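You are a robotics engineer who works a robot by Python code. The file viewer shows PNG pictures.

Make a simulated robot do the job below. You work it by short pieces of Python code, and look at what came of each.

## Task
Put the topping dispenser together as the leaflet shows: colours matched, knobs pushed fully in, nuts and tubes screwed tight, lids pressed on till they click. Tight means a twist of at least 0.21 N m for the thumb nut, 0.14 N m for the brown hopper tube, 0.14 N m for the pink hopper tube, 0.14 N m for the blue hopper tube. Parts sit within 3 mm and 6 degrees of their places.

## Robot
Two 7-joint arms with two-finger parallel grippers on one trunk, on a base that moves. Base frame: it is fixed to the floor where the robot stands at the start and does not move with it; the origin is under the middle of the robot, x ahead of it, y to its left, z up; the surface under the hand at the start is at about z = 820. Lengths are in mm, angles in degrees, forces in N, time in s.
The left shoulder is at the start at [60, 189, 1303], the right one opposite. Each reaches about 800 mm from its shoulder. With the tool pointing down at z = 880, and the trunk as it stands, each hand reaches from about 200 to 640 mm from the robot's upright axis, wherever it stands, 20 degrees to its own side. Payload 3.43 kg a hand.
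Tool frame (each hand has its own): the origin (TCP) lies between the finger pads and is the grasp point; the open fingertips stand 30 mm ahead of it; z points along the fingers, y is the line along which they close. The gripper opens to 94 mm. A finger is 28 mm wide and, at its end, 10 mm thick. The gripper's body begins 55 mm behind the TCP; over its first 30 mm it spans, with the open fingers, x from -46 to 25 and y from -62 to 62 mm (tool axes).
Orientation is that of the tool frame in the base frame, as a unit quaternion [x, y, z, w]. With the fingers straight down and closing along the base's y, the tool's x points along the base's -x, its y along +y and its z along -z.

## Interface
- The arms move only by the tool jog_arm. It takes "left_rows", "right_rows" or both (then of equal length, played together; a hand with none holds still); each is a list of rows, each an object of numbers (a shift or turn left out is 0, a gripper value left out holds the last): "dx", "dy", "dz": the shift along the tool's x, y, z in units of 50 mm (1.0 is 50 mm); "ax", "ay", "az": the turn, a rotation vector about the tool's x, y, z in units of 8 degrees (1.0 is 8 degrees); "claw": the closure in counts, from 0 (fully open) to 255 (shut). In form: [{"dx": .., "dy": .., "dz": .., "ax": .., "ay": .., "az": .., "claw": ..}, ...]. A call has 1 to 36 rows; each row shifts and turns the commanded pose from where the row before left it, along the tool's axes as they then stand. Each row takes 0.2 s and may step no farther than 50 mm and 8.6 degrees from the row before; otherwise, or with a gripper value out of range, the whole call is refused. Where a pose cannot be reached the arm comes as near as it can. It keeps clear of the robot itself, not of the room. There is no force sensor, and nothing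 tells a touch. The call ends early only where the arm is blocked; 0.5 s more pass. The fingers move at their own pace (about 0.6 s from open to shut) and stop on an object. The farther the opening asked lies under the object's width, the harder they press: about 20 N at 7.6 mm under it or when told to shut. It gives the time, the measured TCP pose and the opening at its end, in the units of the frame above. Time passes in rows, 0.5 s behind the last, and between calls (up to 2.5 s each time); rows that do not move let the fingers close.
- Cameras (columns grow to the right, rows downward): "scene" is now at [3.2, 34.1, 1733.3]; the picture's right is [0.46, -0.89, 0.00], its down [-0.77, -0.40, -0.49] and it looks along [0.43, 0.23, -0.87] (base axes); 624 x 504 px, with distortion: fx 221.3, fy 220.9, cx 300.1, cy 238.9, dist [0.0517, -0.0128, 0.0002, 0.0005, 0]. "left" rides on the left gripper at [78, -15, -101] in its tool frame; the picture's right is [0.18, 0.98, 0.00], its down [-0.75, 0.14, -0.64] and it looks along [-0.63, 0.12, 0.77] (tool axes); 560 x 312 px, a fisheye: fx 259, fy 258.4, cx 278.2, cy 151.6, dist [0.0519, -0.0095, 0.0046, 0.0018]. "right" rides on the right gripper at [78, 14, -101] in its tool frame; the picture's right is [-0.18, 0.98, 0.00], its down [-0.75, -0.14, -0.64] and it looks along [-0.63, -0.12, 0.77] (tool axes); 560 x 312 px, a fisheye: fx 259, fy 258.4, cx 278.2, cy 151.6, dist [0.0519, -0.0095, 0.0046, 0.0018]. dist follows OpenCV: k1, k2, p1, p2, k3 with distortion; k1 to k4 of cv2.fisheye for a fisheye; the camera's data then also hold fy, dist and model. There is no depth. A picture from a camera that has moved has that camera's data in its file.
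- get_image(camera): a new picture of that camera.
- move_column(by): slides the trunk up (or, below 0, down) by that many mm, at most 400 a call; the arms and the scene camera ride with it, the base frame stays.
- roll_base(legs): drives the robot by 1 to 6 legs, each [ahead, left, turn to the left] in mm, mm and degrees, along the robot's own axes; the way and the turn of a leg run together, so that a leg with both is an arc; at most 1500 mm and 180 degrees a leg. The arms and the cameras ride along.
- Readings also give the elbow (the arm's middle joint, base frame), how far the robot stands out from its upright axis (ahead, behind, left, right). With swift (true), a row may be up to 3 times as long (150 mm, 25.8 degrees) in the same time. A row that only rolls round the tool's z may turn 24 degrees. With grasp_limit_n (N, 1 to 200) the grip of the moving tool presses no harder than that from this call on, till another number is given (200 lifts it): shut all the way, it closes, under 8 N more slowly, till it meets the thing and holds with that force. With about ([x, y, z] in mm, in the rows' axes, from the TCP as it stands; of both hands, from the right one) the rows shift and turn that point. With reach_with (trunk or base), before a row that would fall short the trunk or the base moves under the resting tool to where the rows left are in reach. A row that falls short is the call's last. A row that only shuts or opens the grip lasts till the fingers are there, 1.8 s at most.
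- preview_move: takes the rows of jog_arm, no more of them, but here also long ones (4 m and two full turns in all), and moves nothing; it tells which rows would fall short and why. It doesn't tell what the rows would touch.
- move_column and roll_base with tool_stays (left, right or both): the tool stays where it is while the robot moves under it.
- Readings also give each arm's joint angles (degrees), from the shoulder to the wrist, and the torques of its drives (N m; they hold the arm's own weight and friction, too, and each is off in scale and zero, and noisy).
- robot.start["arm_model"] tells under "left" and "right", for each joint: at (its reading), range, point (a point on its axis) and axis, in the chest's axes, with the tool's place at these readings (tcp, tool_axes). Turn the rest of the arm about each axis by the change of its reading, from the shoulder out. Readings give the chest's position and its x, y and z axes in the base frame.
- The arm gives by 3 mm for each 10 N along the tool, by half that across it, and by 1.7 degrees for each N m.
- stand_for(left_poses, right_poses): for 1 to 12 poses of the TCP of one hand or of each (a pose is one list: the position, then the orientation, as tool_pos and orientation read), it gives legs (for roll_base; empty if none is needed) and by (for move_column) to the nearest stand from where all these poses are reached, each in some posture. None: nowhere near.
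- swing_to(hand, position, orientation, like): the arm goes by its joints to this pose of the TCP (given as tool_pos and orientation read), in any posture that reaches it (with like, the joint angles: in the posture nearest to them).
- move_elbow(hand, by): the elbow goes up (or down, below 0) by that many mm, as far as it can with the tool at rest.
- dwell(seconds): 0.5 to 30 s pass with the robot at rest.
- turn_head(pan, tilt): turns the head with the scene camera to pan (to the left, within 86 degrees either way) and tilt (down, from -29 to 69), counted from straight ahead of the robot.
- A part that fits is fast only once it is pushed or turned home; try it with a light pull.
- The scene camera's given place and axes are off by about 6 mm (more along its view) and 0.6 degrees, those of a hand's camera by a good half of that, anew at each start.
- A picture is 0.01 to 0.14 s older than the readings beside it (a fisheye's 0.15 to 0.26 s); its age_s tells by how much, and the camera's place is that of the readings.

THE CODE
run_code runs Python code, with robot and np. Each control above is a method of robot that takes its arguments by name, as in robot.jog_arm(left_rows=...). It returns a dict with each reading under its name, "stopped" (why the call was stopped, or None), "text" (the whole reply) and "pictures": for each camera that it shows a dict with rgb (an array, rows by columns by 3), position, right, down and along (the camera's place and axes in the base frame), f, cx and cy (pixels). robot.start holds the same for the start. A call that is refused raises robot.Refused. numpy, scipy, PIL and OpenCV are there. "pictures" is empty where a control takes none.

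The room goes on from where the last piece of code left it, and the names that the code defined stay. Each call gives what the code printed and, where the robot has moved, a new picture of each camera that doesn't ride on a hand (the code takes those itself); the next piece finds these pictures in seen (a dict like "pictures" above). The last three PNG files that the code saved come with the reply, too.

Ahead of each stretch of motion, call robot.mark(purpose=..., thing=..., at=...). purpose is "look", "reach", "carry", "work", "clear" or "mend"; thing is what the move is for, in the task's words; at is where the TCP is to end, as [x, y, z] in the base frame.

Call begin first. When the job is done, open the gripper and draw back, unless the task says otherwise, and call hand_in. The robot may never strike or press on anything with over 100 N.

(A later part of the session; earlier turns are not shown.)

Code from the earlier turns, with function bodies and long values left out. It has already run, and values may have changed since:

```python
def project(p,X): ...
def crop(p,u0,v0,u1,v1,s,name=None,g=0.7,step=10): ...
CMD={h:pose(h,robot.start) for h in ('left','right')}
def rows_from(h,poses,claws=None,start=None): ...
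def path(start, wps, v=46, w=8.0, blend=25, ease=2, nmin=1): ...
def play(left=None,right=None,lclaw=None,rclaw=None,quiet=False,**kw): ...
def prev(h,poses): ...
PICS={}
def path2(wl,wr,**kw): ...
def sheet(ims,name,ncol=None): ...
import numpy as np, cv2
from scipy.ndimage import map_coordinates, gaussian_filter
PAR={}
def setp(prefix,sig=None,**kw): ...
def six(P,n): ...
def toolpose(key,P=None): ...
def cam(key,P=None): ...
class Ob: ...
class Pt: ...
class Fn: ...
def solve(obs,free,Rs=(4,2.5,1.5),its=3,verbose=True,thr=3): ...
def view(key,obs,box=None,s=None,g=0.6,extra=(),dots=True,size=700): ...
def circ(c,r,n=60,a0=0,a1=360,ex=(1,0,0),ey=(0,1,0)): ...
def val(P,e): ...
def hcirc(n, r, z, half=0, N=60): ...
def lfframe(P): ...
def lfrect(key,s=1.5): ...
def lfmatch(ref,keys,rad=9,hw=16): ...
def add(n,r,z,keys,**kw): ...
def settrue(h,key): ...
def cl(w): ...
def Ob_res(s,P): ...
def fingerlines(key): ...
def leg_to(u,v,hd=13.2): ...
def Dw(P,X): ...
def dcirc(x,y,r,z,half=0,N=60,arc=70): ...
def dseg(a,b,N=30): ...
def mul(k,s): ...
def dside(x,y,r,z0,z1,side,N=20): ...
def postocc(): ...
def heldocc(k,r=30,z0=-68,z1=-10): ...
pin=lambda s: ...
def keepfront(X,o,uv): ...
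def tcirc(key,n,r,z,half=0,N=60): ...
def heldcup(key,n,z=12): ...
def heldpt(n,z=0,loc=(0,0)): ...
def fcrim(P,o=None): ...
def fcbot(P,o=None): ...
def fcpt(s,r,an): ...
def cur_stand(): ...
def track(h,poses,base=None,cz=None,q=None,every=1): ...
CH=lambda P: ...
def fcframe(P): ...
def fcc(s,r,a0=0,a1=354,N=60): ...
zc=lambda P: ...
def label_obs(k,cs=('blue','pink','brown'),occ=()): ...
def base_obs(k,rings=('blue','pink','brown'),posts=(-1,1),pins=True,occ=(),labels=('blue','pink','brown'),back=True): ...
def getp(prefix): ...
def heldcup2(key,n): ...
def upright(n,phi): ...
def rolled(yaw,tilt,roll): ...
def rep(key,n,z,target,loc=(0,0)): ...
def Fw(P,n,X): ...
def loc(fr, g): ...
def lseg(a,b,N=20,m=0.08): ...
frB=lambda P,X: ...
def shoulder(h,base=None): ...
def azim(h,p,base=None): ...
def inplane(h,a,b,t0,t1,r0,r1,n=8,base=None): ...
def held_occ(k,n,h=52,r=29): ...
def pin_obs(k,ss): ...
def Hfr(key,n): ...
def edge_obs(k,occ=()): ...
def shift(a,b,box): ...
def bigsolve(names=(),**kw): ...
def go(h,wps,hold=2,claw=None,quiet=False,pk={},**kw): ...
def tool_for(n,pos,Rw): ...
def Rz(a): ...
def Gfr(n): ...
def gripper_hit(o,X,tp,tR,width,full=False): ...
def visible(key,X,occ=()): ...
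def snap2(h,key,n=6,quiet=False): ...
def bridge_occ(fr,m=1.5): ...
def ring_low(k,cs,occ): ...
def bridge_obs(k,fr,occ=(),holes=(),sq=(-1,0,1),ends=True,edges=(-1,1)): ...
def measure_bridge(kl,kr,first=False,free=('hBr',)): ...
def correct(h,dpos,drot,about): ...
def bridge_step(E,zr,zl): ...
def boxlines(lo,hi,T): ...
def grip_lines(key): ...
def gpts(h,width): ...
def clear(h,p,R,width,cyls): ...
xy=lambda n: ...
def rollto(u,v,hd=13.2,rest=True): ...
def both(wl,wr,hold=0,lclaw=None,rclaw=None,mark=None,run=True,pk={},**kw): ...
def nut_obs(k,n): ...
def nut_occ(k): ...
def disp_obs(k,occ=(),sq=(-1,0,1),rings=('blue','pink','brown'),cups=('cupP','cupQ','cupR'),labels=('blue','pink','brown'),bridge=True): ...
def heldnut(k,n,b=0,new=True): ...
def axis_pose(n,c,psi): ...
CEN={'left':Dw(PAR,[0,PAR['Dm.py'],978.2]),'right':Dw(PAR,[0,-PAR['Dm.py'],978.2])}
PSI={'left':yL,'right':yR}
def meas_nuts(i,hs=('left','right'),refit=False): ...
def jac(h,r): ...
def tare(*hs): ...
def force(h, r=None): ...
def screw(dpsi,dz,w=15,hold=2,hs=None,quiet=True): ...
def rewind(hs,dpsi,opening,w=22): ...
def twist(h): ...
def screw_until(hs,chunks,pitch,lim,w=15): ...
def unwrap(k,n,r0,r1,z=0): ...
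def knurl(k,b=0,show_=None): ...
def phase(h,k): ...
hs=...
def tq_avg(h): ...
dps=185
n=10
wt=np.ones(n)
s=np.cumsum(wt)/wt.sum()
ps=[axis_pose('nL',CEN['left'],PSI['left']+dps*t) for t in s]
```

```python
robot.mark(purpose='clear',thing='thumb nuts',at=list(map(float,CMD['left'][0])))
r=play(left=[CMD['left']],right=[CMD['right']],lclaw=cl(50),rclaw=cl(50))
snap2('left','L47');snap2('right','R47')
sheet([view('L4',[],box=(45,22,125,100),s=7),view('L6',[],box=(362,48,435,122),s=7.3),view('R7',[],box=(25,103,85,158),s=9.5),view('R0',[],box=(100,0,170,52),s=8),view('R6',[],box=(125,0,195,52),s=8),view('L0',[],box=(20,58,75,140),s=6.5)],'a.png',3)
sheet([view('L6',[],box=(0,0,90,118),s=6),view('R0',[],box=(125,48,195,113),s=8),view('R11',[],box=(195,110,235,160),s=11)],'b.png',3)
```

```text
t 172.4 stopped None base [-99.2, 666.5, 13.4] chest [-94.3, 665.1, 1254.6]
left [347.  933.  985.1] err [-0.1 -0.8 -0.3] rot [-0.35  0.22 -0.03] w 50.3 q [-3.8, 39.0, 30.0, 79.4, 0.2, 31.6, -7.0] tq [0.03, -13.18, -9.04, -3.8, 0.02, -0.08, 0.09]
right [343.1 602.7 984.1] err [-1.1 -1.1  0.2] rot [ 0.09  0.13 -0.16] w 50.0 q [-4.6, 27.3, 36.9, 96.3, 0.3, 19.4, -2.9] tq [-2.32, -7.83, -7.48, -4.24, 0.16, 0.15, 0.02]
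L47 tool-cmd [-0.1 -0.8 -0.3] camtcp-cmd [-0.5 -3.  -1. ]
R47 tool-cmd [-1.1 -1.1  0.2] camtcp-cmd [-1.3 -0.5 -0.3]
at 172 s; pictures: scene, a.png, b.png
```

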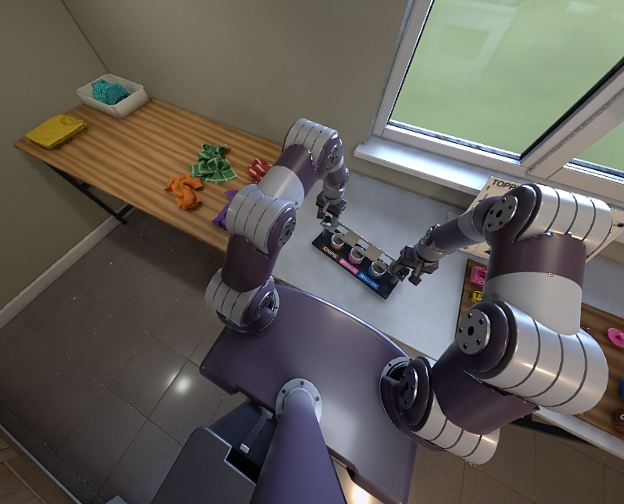

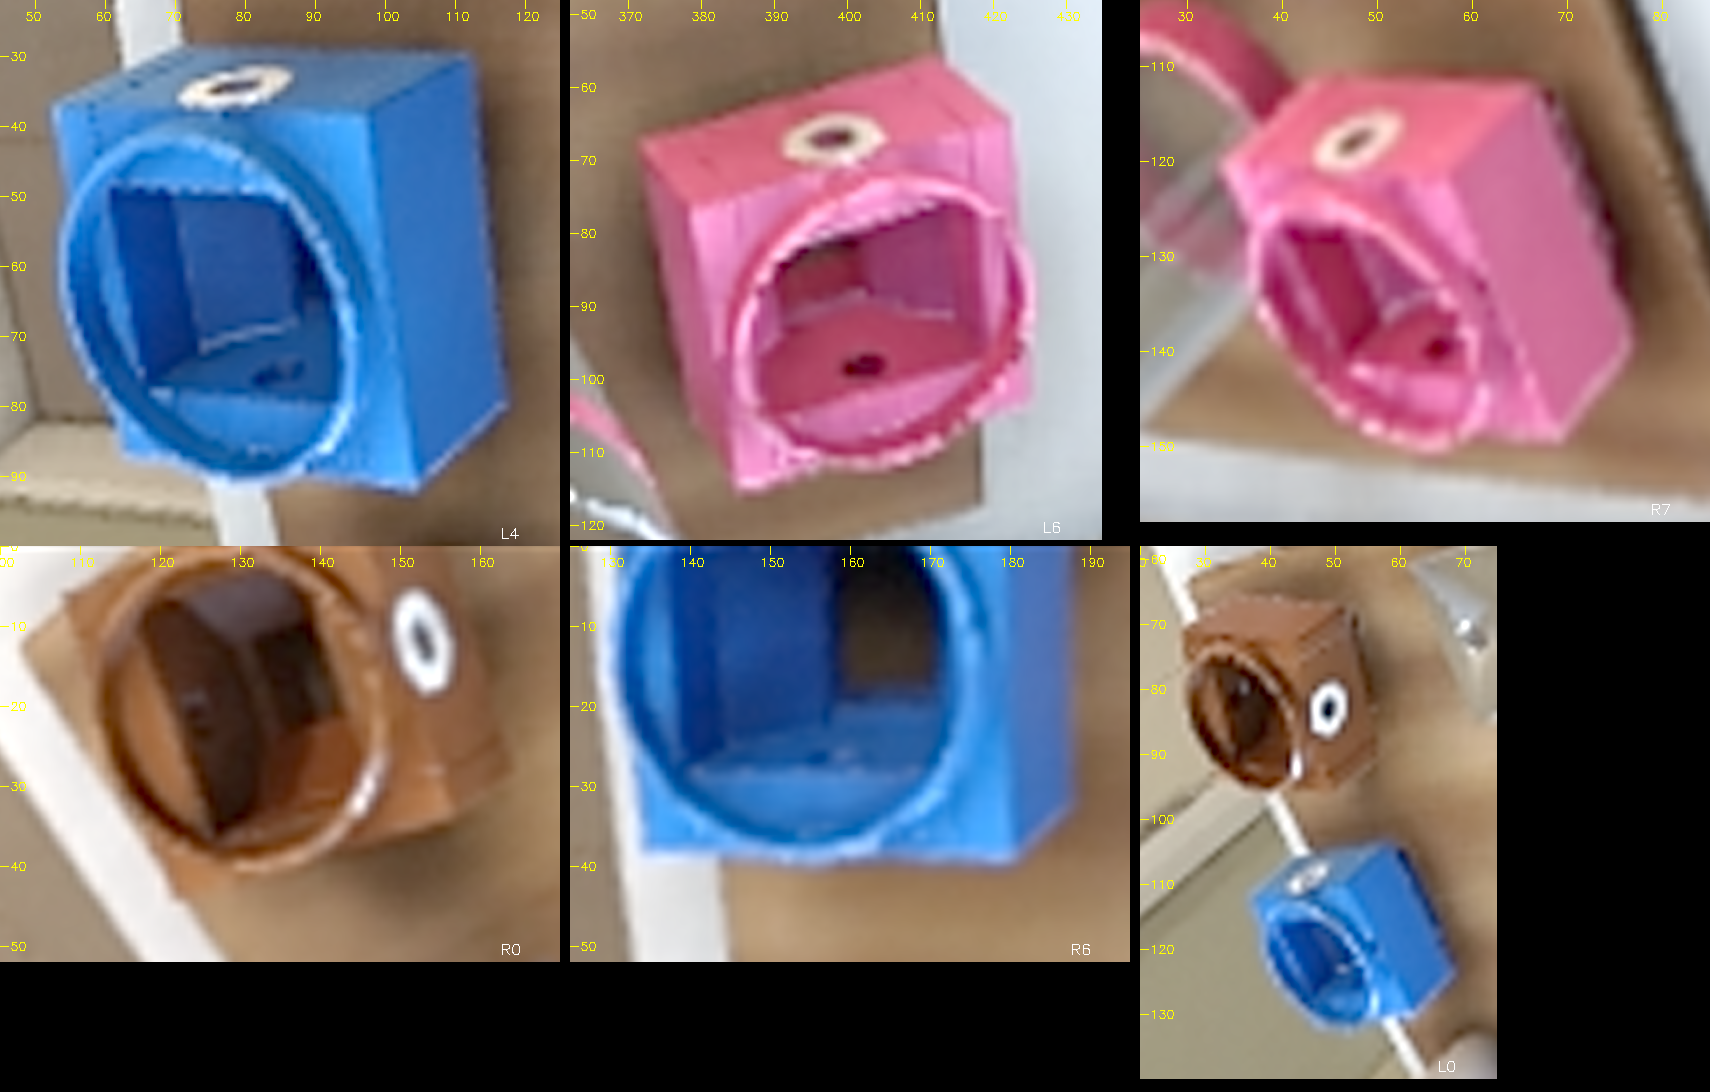

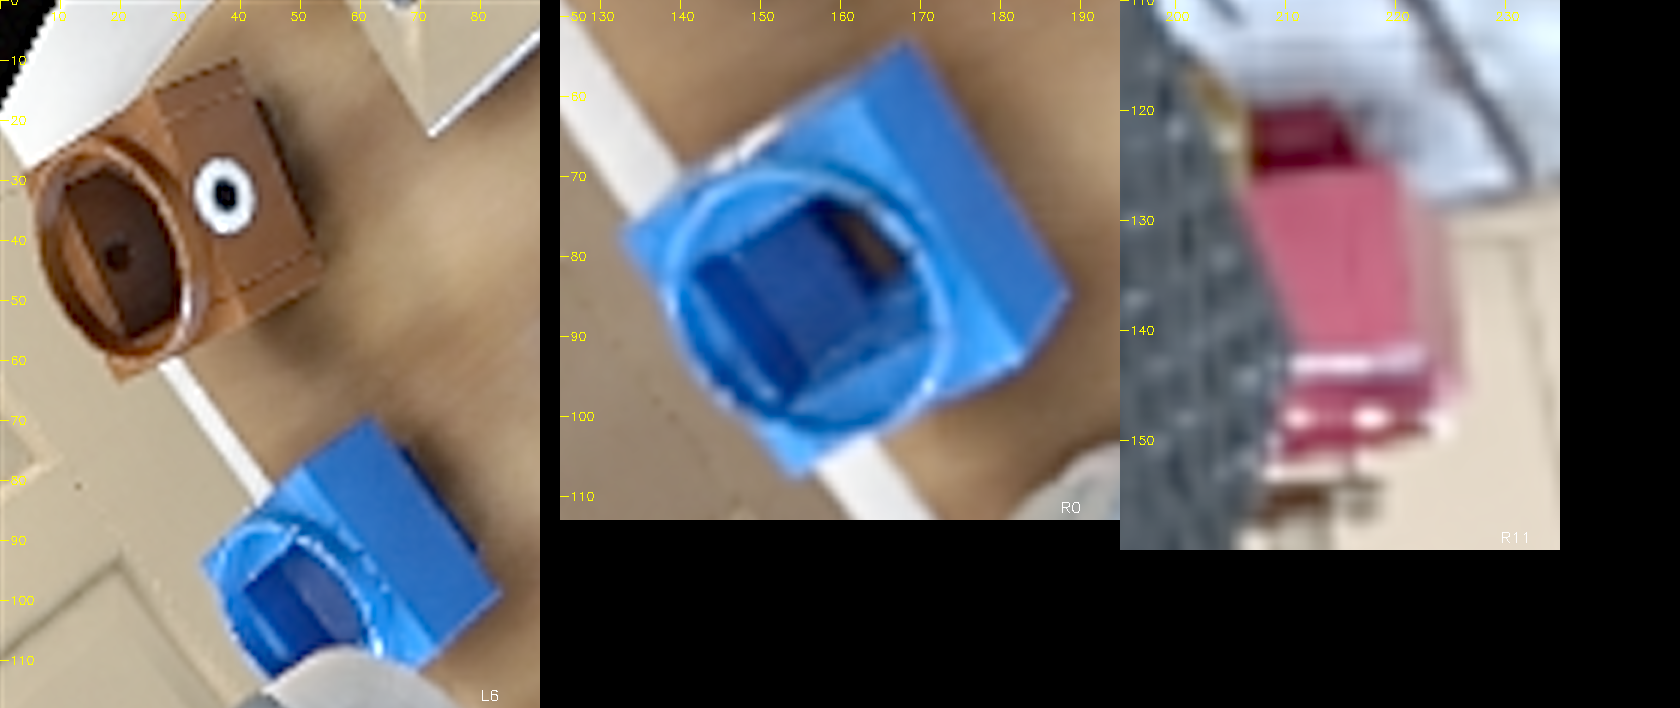

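```python
import inspect
def full(k,s=1.75): return crop(PICS[k],0,0,560,312,s,step=50)
sheet([full(k) for k in ['L4','L6','R0','R6','R7','L0']],'a.png',2)
sheet([full(k) for k in ['R11','L31','L17','L33','R3','R43']],'b.png',2)
```

```text
at 172 s; pictures: a.png, b.png
```

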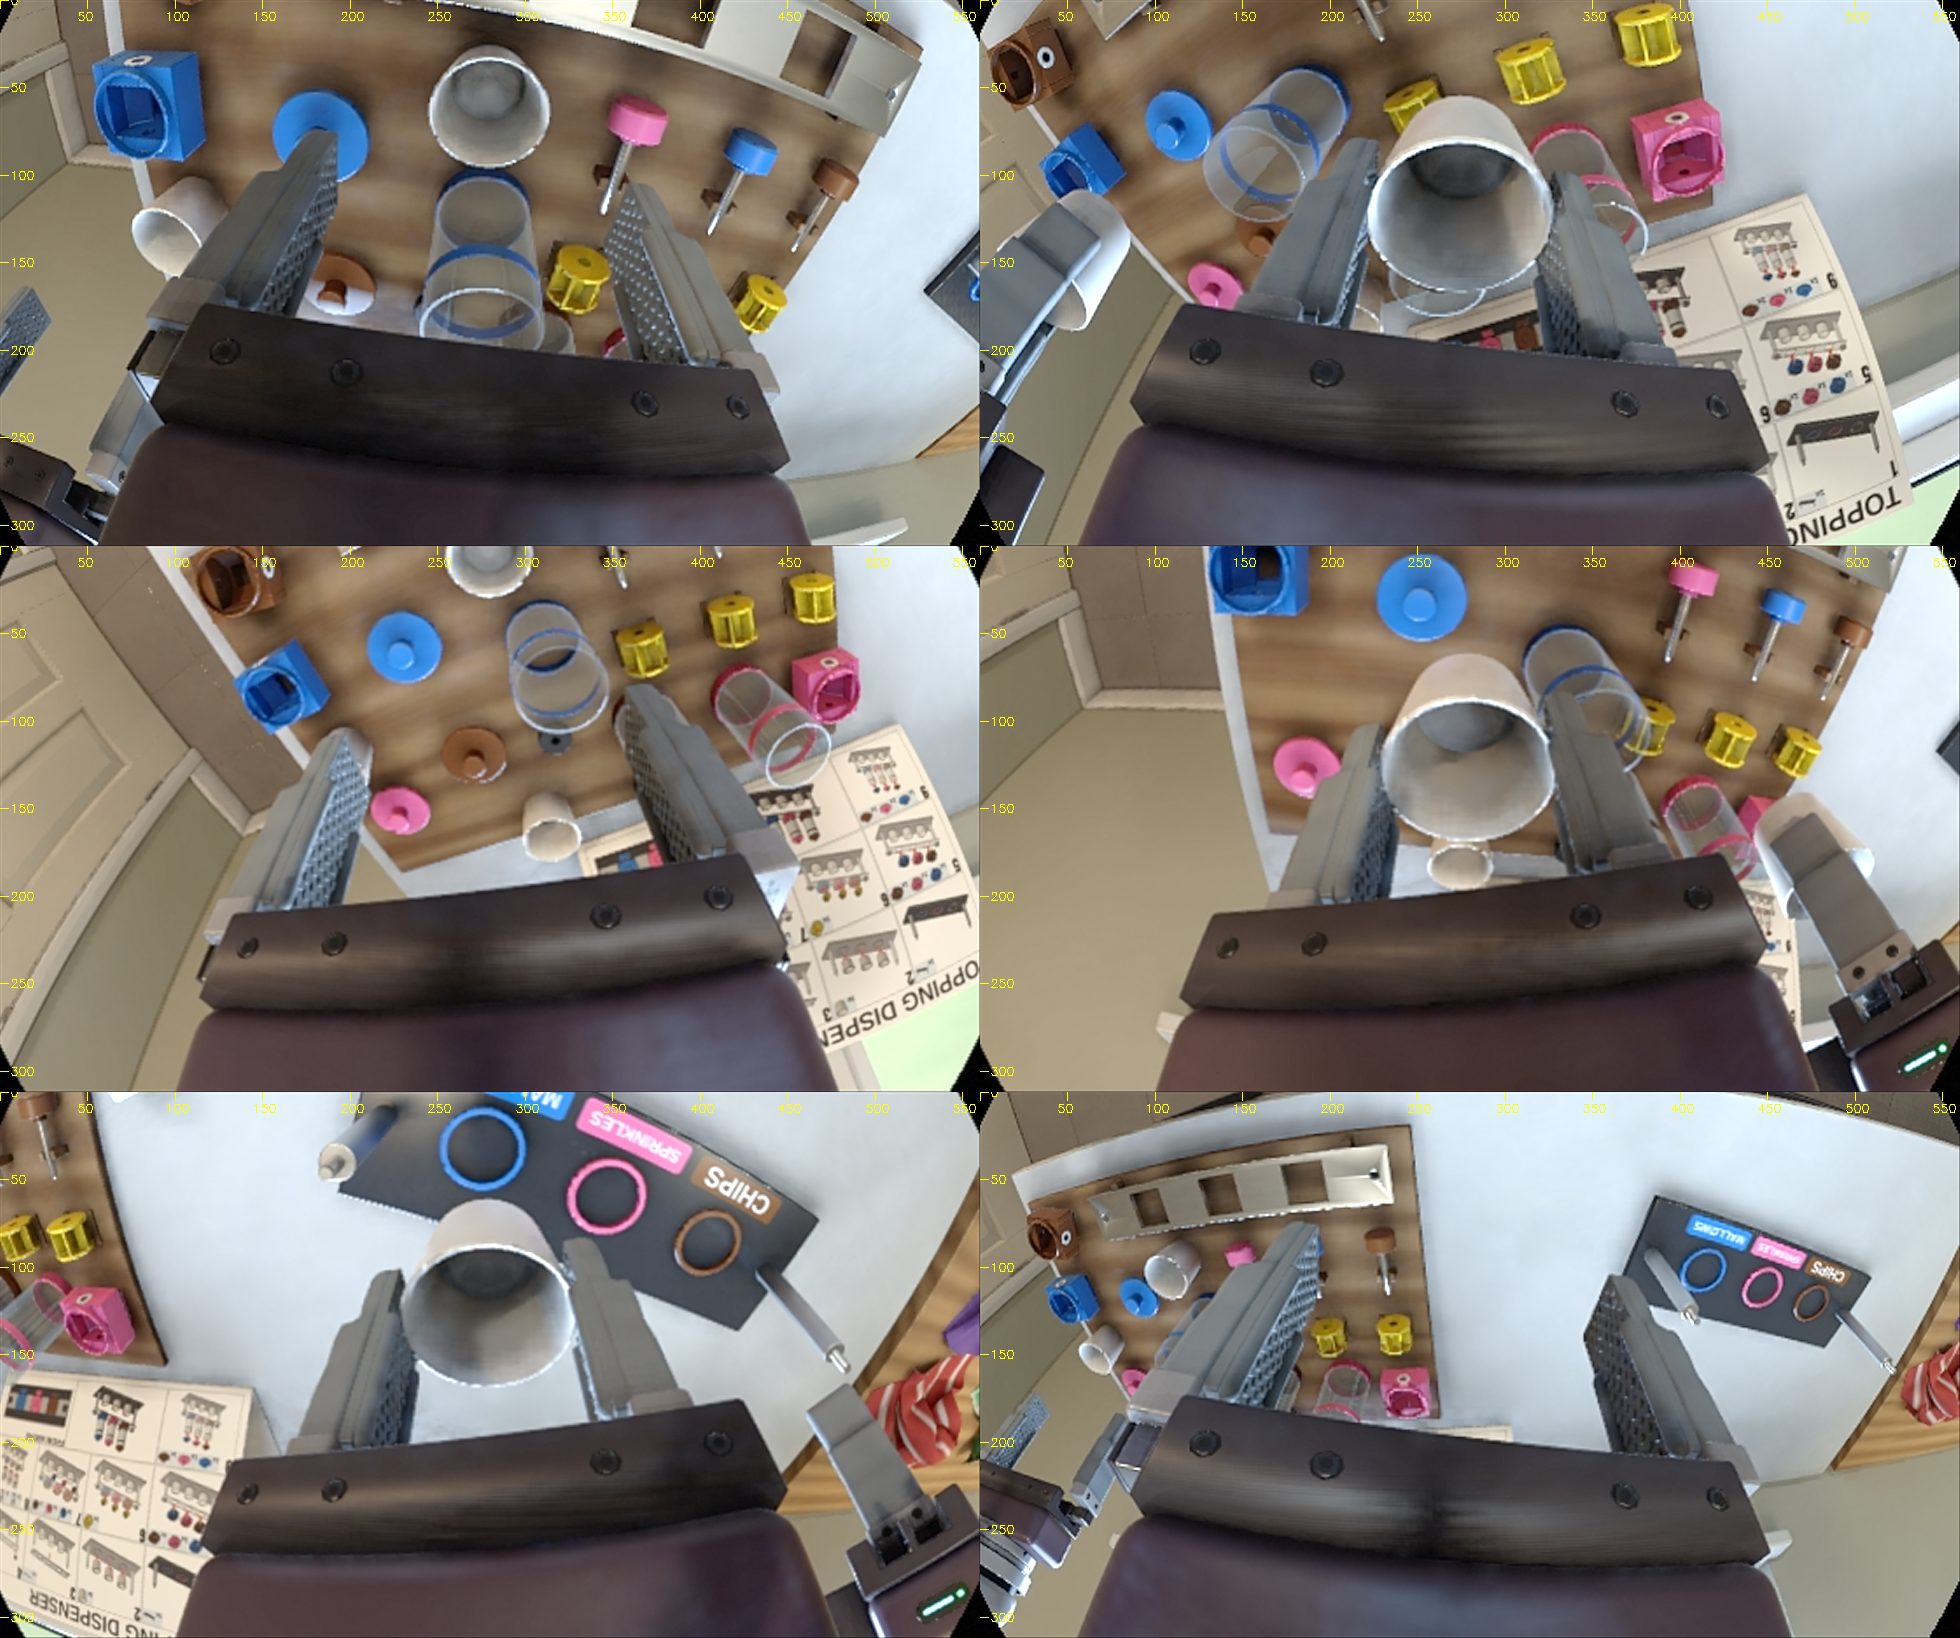

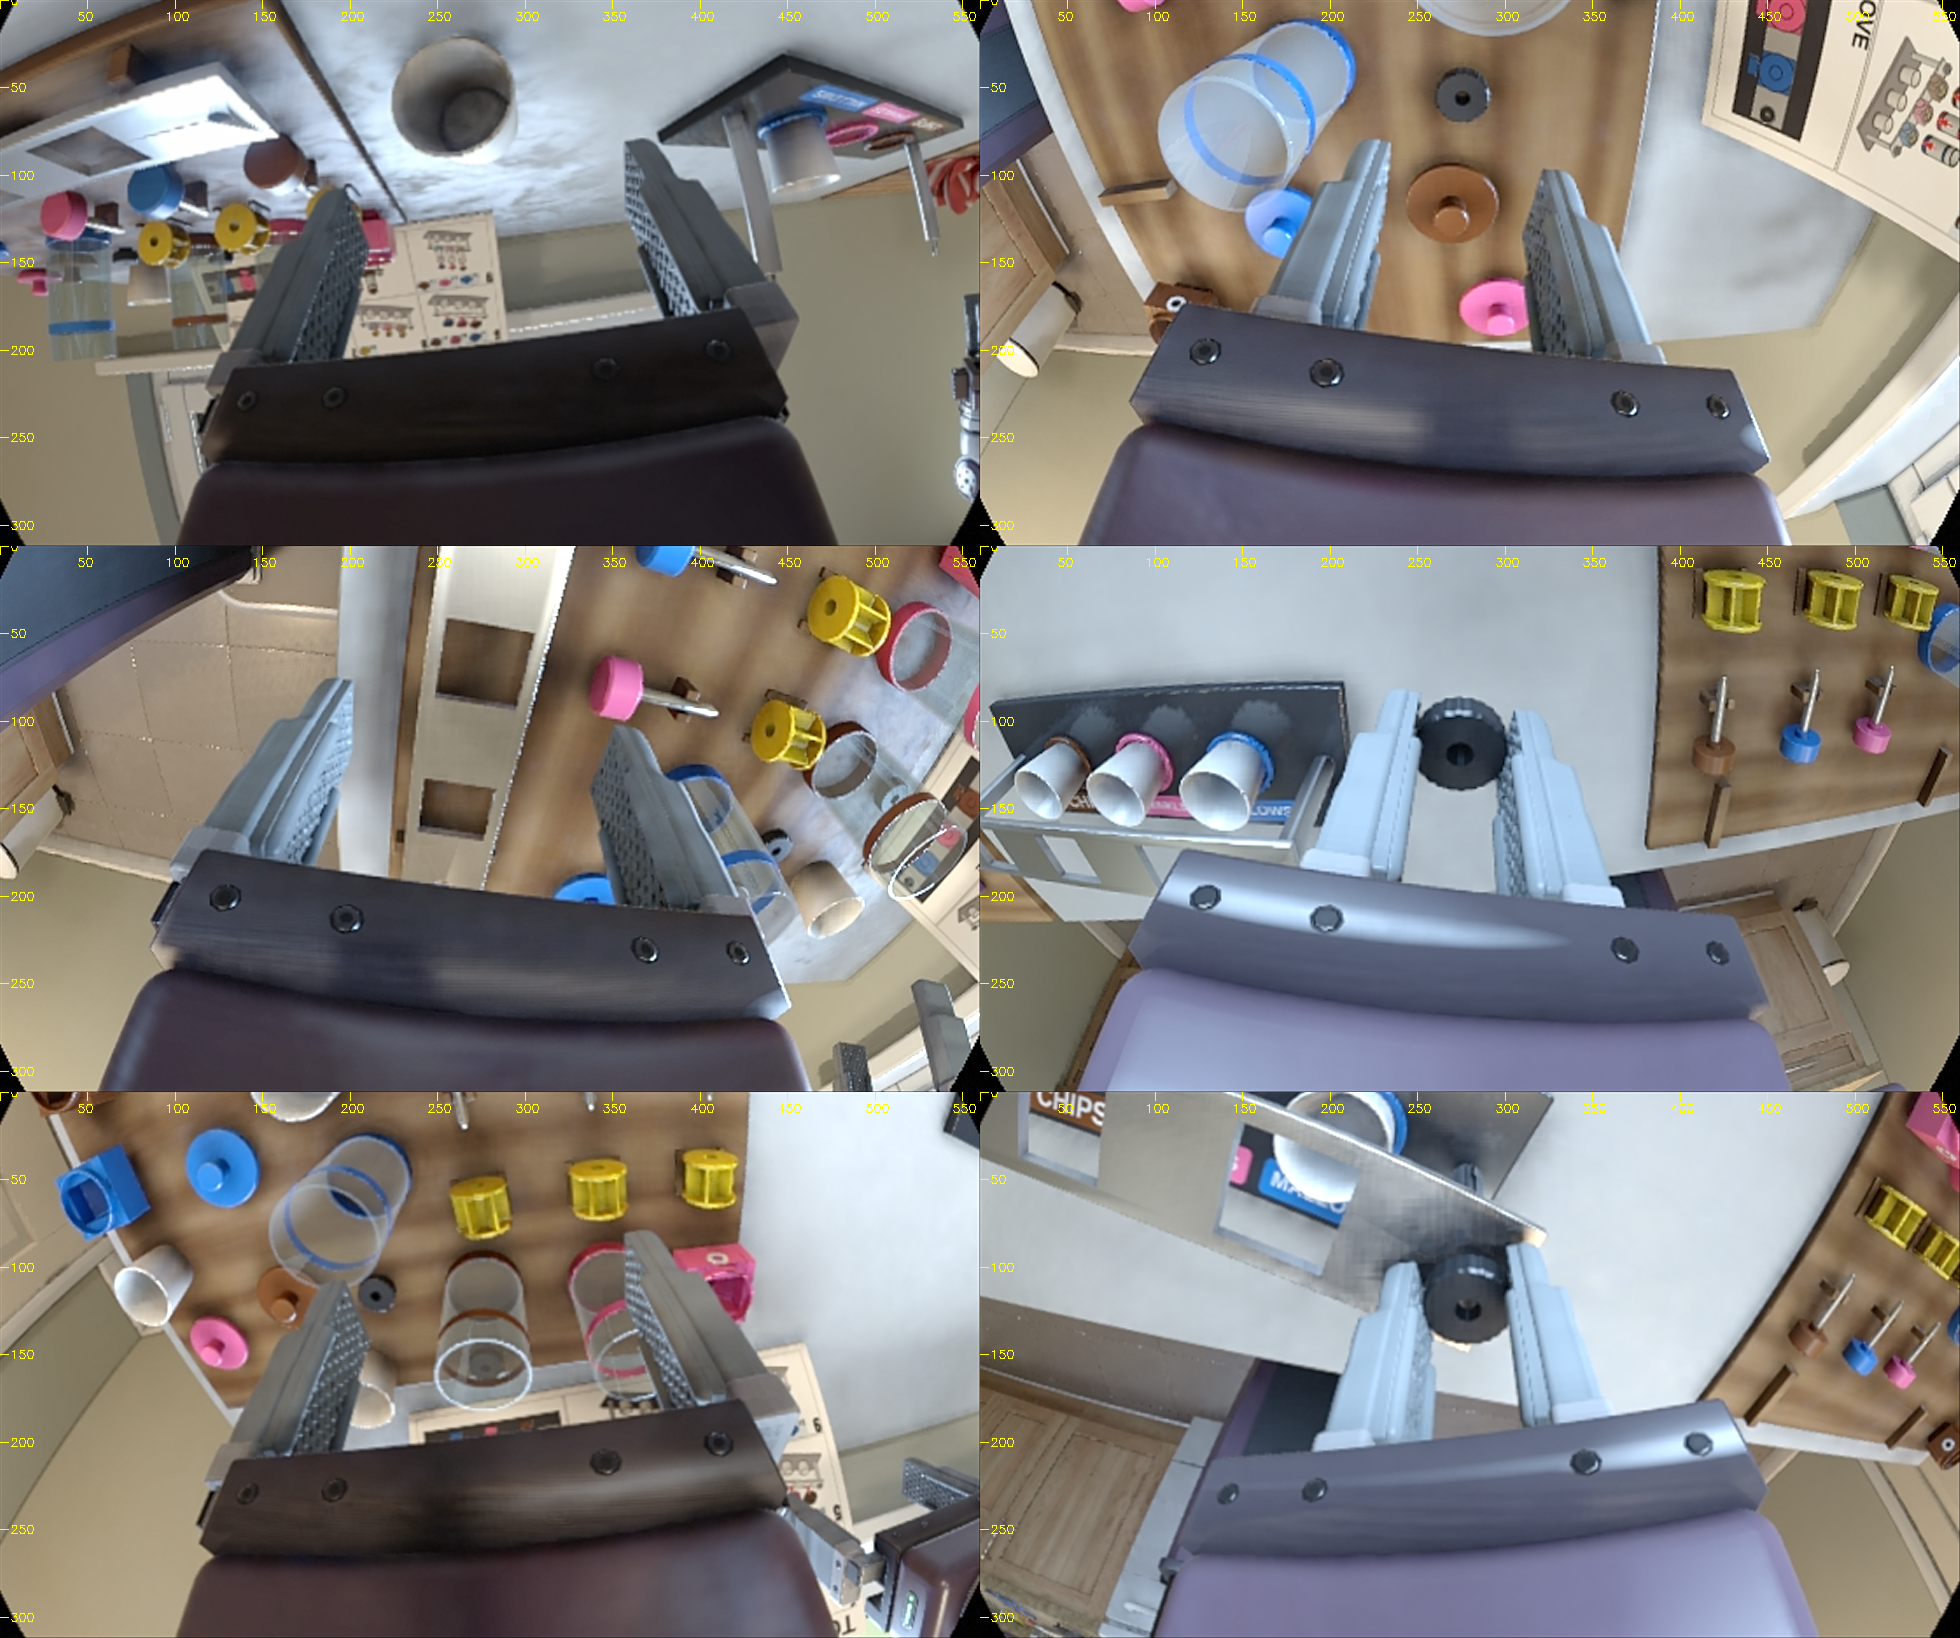

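```python
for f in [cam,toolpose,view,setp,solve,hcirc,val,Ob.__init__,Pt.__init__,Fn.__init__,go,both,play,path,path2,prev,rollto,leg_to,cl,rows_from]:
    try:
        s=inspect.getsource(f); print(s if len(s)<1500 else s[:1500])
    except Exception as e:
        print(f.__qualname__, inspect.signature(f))
def around(k,X,r=45,s=5):
    u,v=project(cam(k),np.array(X,float)); return crop(PICS[k],int(u-r),int(v-r),int(u+r),int(v+r),s)
Hb=(512,-125,860);Hp=(595,365,860);Hn=(410,-125,860)
sheet([around('L4',Hb),around('L6',Hb),around('R0',Hb),around('R3',Hb),around('L6',Hp),around('R7',Hp),around('R0',Hp),around('R11',Hp),around('L6',Hn),around('R0',Hn),around('L0',Hn),around('L31',Hn)],'a.png',4)
```

```text
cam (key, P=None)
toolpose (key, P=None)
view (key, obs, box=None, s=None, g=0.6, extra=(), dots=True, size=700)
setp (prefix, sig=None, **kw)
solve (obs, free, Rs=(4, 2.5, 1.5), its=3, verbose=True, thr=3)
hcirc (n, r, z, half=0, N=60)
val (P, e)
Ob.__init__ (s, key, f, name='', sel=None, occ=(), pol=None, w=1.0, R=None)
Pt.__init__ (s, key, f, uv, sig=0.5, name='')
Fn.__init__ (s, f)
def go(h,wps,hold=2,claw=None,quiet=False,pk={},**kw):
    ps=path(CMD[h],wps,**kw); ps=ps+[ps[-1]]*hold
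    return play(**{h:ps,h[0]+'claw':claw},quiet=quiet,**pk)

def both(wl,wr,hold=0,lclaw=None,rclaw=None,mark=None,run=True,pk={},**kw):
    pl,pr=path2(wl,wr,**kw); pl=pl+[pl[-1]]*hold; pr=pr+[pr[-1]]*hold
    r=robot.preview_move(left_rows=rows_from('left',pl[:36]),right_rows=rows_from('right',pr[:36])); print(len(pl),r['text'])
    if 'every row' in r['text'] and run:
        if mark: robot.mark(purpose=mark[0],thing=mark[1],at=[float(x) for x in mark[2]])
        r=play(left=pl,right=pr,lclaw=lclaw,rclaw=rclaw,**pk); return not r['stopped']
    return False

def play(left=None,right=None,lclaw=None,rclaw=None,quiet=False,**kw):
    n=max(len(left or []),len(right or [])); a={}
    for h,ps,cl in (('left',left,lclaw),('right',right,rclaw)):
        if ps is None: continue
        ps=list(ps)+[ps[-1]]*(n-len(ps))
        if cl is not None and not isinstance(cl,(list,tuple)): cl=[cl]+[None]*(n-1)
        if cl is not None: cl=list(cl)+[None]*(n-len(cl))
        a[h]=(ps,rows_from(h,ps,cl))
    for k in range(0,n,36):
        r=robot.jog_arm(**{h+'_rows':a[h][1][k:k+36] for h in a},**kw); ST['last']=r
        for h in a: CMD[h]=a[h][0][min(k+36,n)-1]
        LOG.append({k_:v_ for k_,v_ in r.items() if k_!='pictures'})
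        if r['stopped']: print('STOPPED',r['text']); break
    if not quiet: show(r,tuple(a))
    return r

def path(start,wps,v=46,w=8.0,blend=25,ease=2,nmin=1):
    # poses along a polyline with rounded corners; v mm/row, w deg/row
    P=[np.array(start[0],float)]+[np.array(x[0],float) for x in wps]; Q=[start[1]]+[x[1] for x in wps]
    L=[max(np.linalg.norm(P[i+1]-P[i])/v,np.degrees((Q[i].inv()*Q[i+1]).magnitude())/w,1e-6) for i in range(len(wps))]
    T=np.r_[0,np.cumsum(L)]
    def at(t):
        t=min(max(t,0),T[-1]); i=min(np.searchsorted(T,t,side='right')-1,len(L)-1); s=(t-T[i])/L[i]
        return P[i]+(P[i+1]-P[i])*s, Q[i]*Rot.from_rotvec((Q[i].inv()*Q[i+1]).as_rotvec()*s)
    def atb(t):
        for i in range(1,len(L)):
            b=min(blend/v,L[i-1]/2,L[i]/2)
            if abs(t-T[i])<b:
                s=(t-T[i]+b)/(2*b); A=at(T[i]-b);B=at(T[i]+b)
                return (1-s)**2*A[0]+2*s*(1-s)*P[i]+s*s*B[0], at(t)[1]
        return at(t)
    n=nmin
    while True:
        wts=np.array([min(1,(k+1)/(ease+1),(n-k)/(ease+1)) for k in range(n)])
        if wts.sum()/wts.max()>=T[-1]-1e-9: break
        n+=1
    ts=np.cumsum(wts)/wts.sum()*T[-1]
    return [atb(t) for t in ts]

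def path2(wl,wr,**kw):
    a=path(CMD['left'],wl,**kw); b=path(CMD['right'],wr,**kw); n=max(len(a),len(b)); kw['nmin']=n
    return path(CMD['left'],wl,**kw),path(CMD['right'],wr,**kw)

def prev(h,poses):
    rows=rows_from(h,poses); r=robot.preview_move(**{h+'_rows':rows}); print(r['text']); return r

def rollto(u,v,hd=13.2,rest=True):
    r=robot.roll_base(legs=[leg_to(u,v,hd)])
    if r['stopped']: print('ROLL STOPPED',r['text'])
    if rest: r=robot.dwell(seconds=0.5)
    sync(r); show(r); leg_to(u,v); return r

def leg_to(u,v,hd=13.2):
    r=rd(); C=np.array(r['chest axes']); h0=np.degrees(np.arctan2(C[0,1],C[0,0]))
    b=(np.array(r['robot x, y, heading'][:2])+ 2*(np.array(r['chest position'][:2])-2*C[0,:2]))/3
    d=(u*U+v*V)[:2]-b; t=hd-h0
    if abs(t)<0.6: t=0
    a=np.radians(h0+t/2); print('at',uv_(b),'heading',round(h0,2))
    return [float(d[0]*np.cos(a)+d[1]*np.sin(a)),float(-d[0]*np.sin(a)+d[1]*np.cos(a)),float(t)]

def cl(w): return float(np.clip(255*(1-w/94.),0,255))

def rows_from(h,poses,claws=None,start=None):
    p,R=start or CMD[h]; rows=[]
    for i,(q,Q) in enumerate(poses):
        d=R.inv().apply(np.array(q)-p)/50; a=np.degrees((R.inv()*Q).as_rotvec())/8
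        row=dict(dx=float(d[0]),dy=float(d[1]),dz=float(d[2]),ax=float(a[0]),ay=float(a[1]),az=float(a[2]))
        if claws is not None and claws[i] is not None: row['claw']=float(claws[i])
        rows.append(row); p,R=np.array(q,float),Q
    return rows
at 172 s; pictures: a.png
```

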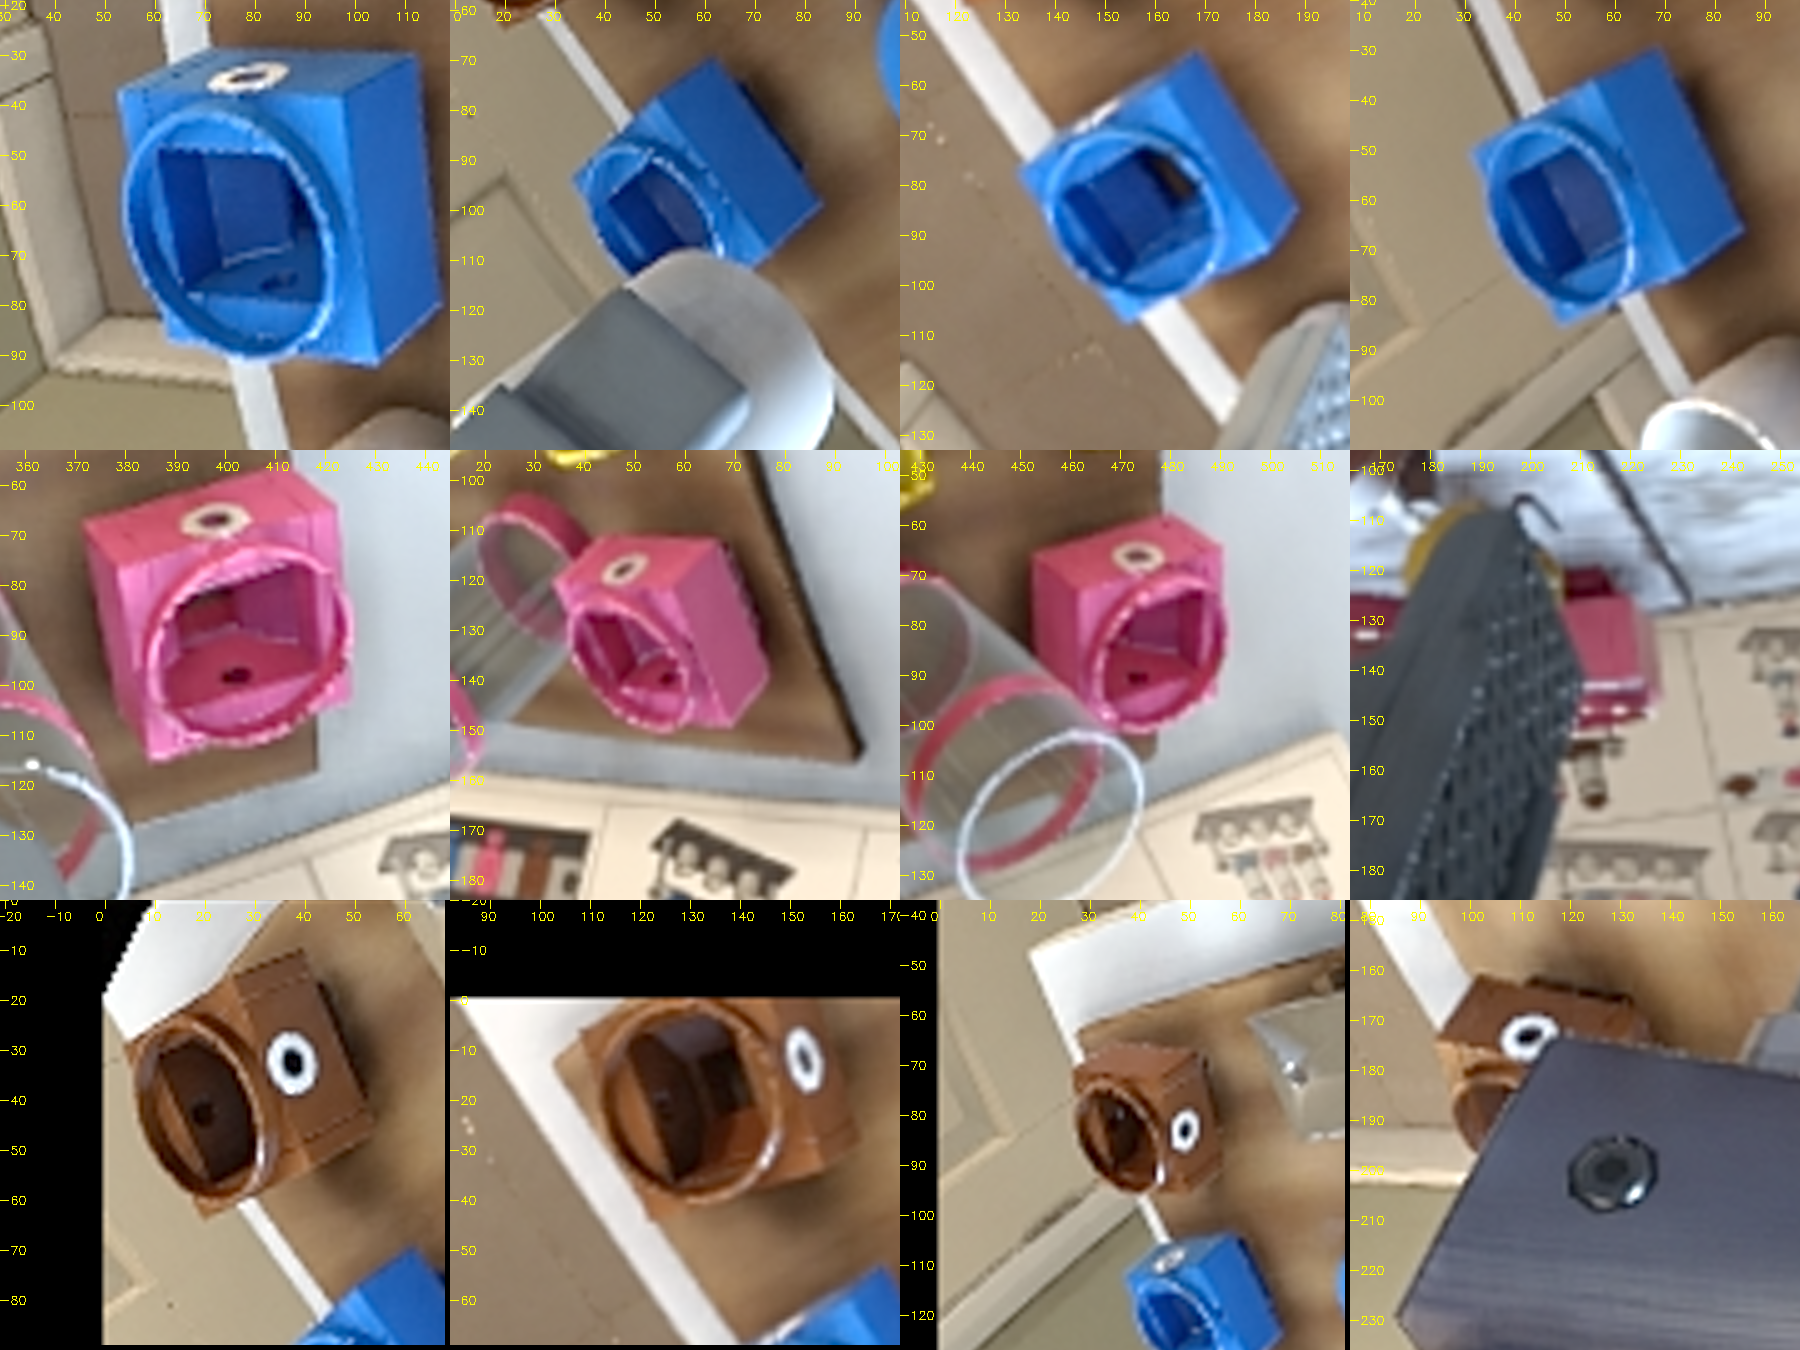

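```python
setp('Hm',hx=(29,5),hy=(29,5),h=(45,10),rc=(29,3),zc=(10,5),zr=(-22,10),rr=(10,3),px=(18,5),py=(22,5),ri=(26,3))
setp('Hblue',x=(512,20),y=(-125,20),z=(885,20),yaw=(13,20),a=(0,.01),b=(0,.01))
setp('Hpink',x=(595,20),y=(365,20),z=(885,20),yaw=(13,20),a=(0,.01),b=(0,.01))
setp('Hbrown',x=(410,20),y=(-125,20),z=(885,20),yaw=(-77,20),a=(0,.01),b=(0,.01))
def hc(n,sx,sy,sz): return lambda P,o=None: Gfr(n)(P,[[sx*P['Hm.hx'],sy*P['Hm.hy'],-sz*P['Hm.h']]])[0]
def hr(n): return lambda P,o=None: Gfr(n)(P,[[-P['Hm.hx'],0,P['Hm.zr']]])[0]
D={('L4','Hblue'):[((-1,-1,0),(52.6,37.4)),((-1,1,0),(98.4,38)),((1,1,0),(104.6,92.2)),((1,-1,0),(63,87)),((-1,1,1),(112,29.8)),((1,1,1),(117.6,80)),((-1,-1,1),(72,28.6)),('r',(78.6,34.6))],
('R0','Hblue'):[((-1,-1,0),(132.6,77.6)),((1,-1,0),(154.6,107.4)),((1,1,0),(180.6,94)),((-1,1,0),(158,60.6)),((-1,1,1),(168.4,53.4)),((1,1,1),(188.4,85))],
('R3','Hblue'):[((-1,-1,0),(31,50.6)),((1,-1,0),(49.4,85)),((1,1,0),(72.6,75.4)),((-1,1,0),(55.4,36)),((-1,1,1),(69,29.4)),((1,1,1),(85.6,66))],
('L6','Hpink'):[((-1,-1,0),(379,77)),((1,-1,0),(385,115.4)),((1,1,0),(425,103)),((-1,1,0),(422.6,64.6)),((-1,-1,1),(371.4,67)),((-1,1,1),(412,56.4)),('r',(398,67))],
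('R7','Hpink'):[((-1,-1,0),(33.6,120.4)),((-1,1,0),(57,121)),((1,1,0),(69.4,149.4)),((-1,1,1),(67.6,111.6)),((1,1,1),(77,138.4)),((-1,-1,1),(42.4,111.2)),('r',(48,117.8))],
('L6','Hbrown'):[((-1,-1,0),(25.4,12.4)),((-1,1,0),(41.4,49)),((1,1,0),(20,59.6)),((1,-1,0),(4,25)),((-1,-1,1),(39.6,6)),((-1,1,1),(54.6,41)),('r',(37.4,28.6))],
('R0','Hbrown'):[((1,-1,0),(108,7)),((1,1,0),(123,45)),((-1,1,0),(157.6,35.4)),((-1,1,1),(164,29)),('r',(152.6,13))]}
HP=[Pt(k,hr(n) if c=='r' else hc(n,*c),uv,0.6,name=k+n+str(c)) for (k,n),L in D.items() for c,uv in L]
HN=['Hblue','Hpink','Hbrown']
try:
    solve(HP,['Hm']+HN)
except Exception as e:
    import traceback; traceback.print_exc()
for n in ['Hm']+HN: print(n,getp(n))
```

```text
Hm hx=28.08(0.17) hy=27.82(0.20) h=28.05(0.49) rc=29.00(3.00) zc=10.00(5.00) zr=-8.53(0.63) rr=10.00(3.00) px=18.00(5.00) py=22.00(5.00) ri=26.00(3.00)
Hblue x=503.54(0.45) y=-112.48(0.67) z=870.64(0.87) yaw=11.97(0.33) a=0.00(0.01) b=-0.00(0.01)
Hpink x=577.02(0.38) y=362.21(0.31) z=871.57(0.52) yaw=12.70(0.47) a=-0.00(0.01) b=0.00(0.01)
Hbrown x=406.01(0.47) y=-109.61(1.01) z=871.68(1.15) yaw=-91.19(0.68) a=0.00(0.01) b=0.00(0.01)
Hm hx=28.08 hy=27.82 h=28.05 rc=29.00 zc=10.00 zr=-8.53 rr=10.00 px=18.00 py=22.00 ri=26.00
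Hblue x=503.54 y=-112.48 z=870.64 yaw=11.97 a=0.00 b=-0.00
Hpink x=577.02 y=362.21 z=871.57 yaw=12.70 a=-0.00 b=0.00
Hbrown x=406.01 y=-109.61 z=871.68 yaw=-91.19 a=0.00 b=0.00
at 172 s; pictures: none, as the robot has not moved
```

```python
def hlines(fr,P=None):
    P=P or PAR; T=lambda X:fr(P,X)
    L=boxlines((-P['Hm.hx'],-P['Hm.hy'],-P['Hm.h']),(P['Hm.hx'],P['Hm.hy'],0),T)
    L+=[T(circ([0,0,P['Hm.zc']],P['Hm.rc'])),T(circ([-P['Hm.hx'],0,P['Hm.zr']],P['Hm.rr'],30,0,360,(0,1,0),(0,0,1)))]
    return L
def over(k,lines,X,r=45,s=5,col=(0,255,0)):
    u,v=project(cam(k),np.array(X,float)); u0,v0=int(u-r),int(v-r); im=crop(PICS[k],u0,v0,u0+2*r,v0+2*r,s)
    for L in lines:
        q=(project(cam(k),L)-[u0,v0])*s; cv2.polylines(im,[np.round(q*16).astype(np.int32)],False,col,1,cv2.LINE_AA,4)
    cv2.putText(im,k,(30,40),0,0.6,(255,255,255),2)
    return im
def xyz(n): return np.array([PAR[n+'.x'],PAR[n+'.y'],PAR[n+'.z']])
sheet([over(k,hlines(Gfr(n)),xyz(n)-[0,0,10]) for k,n in list(D)+[('R11','Hpink'),('L31','Hbrown'),('R0','Hpink'),('L0','Hbrown'),('L6','Hblue')]],'a.png',4)
```

```text
at 172 s; pictures: a.png
```

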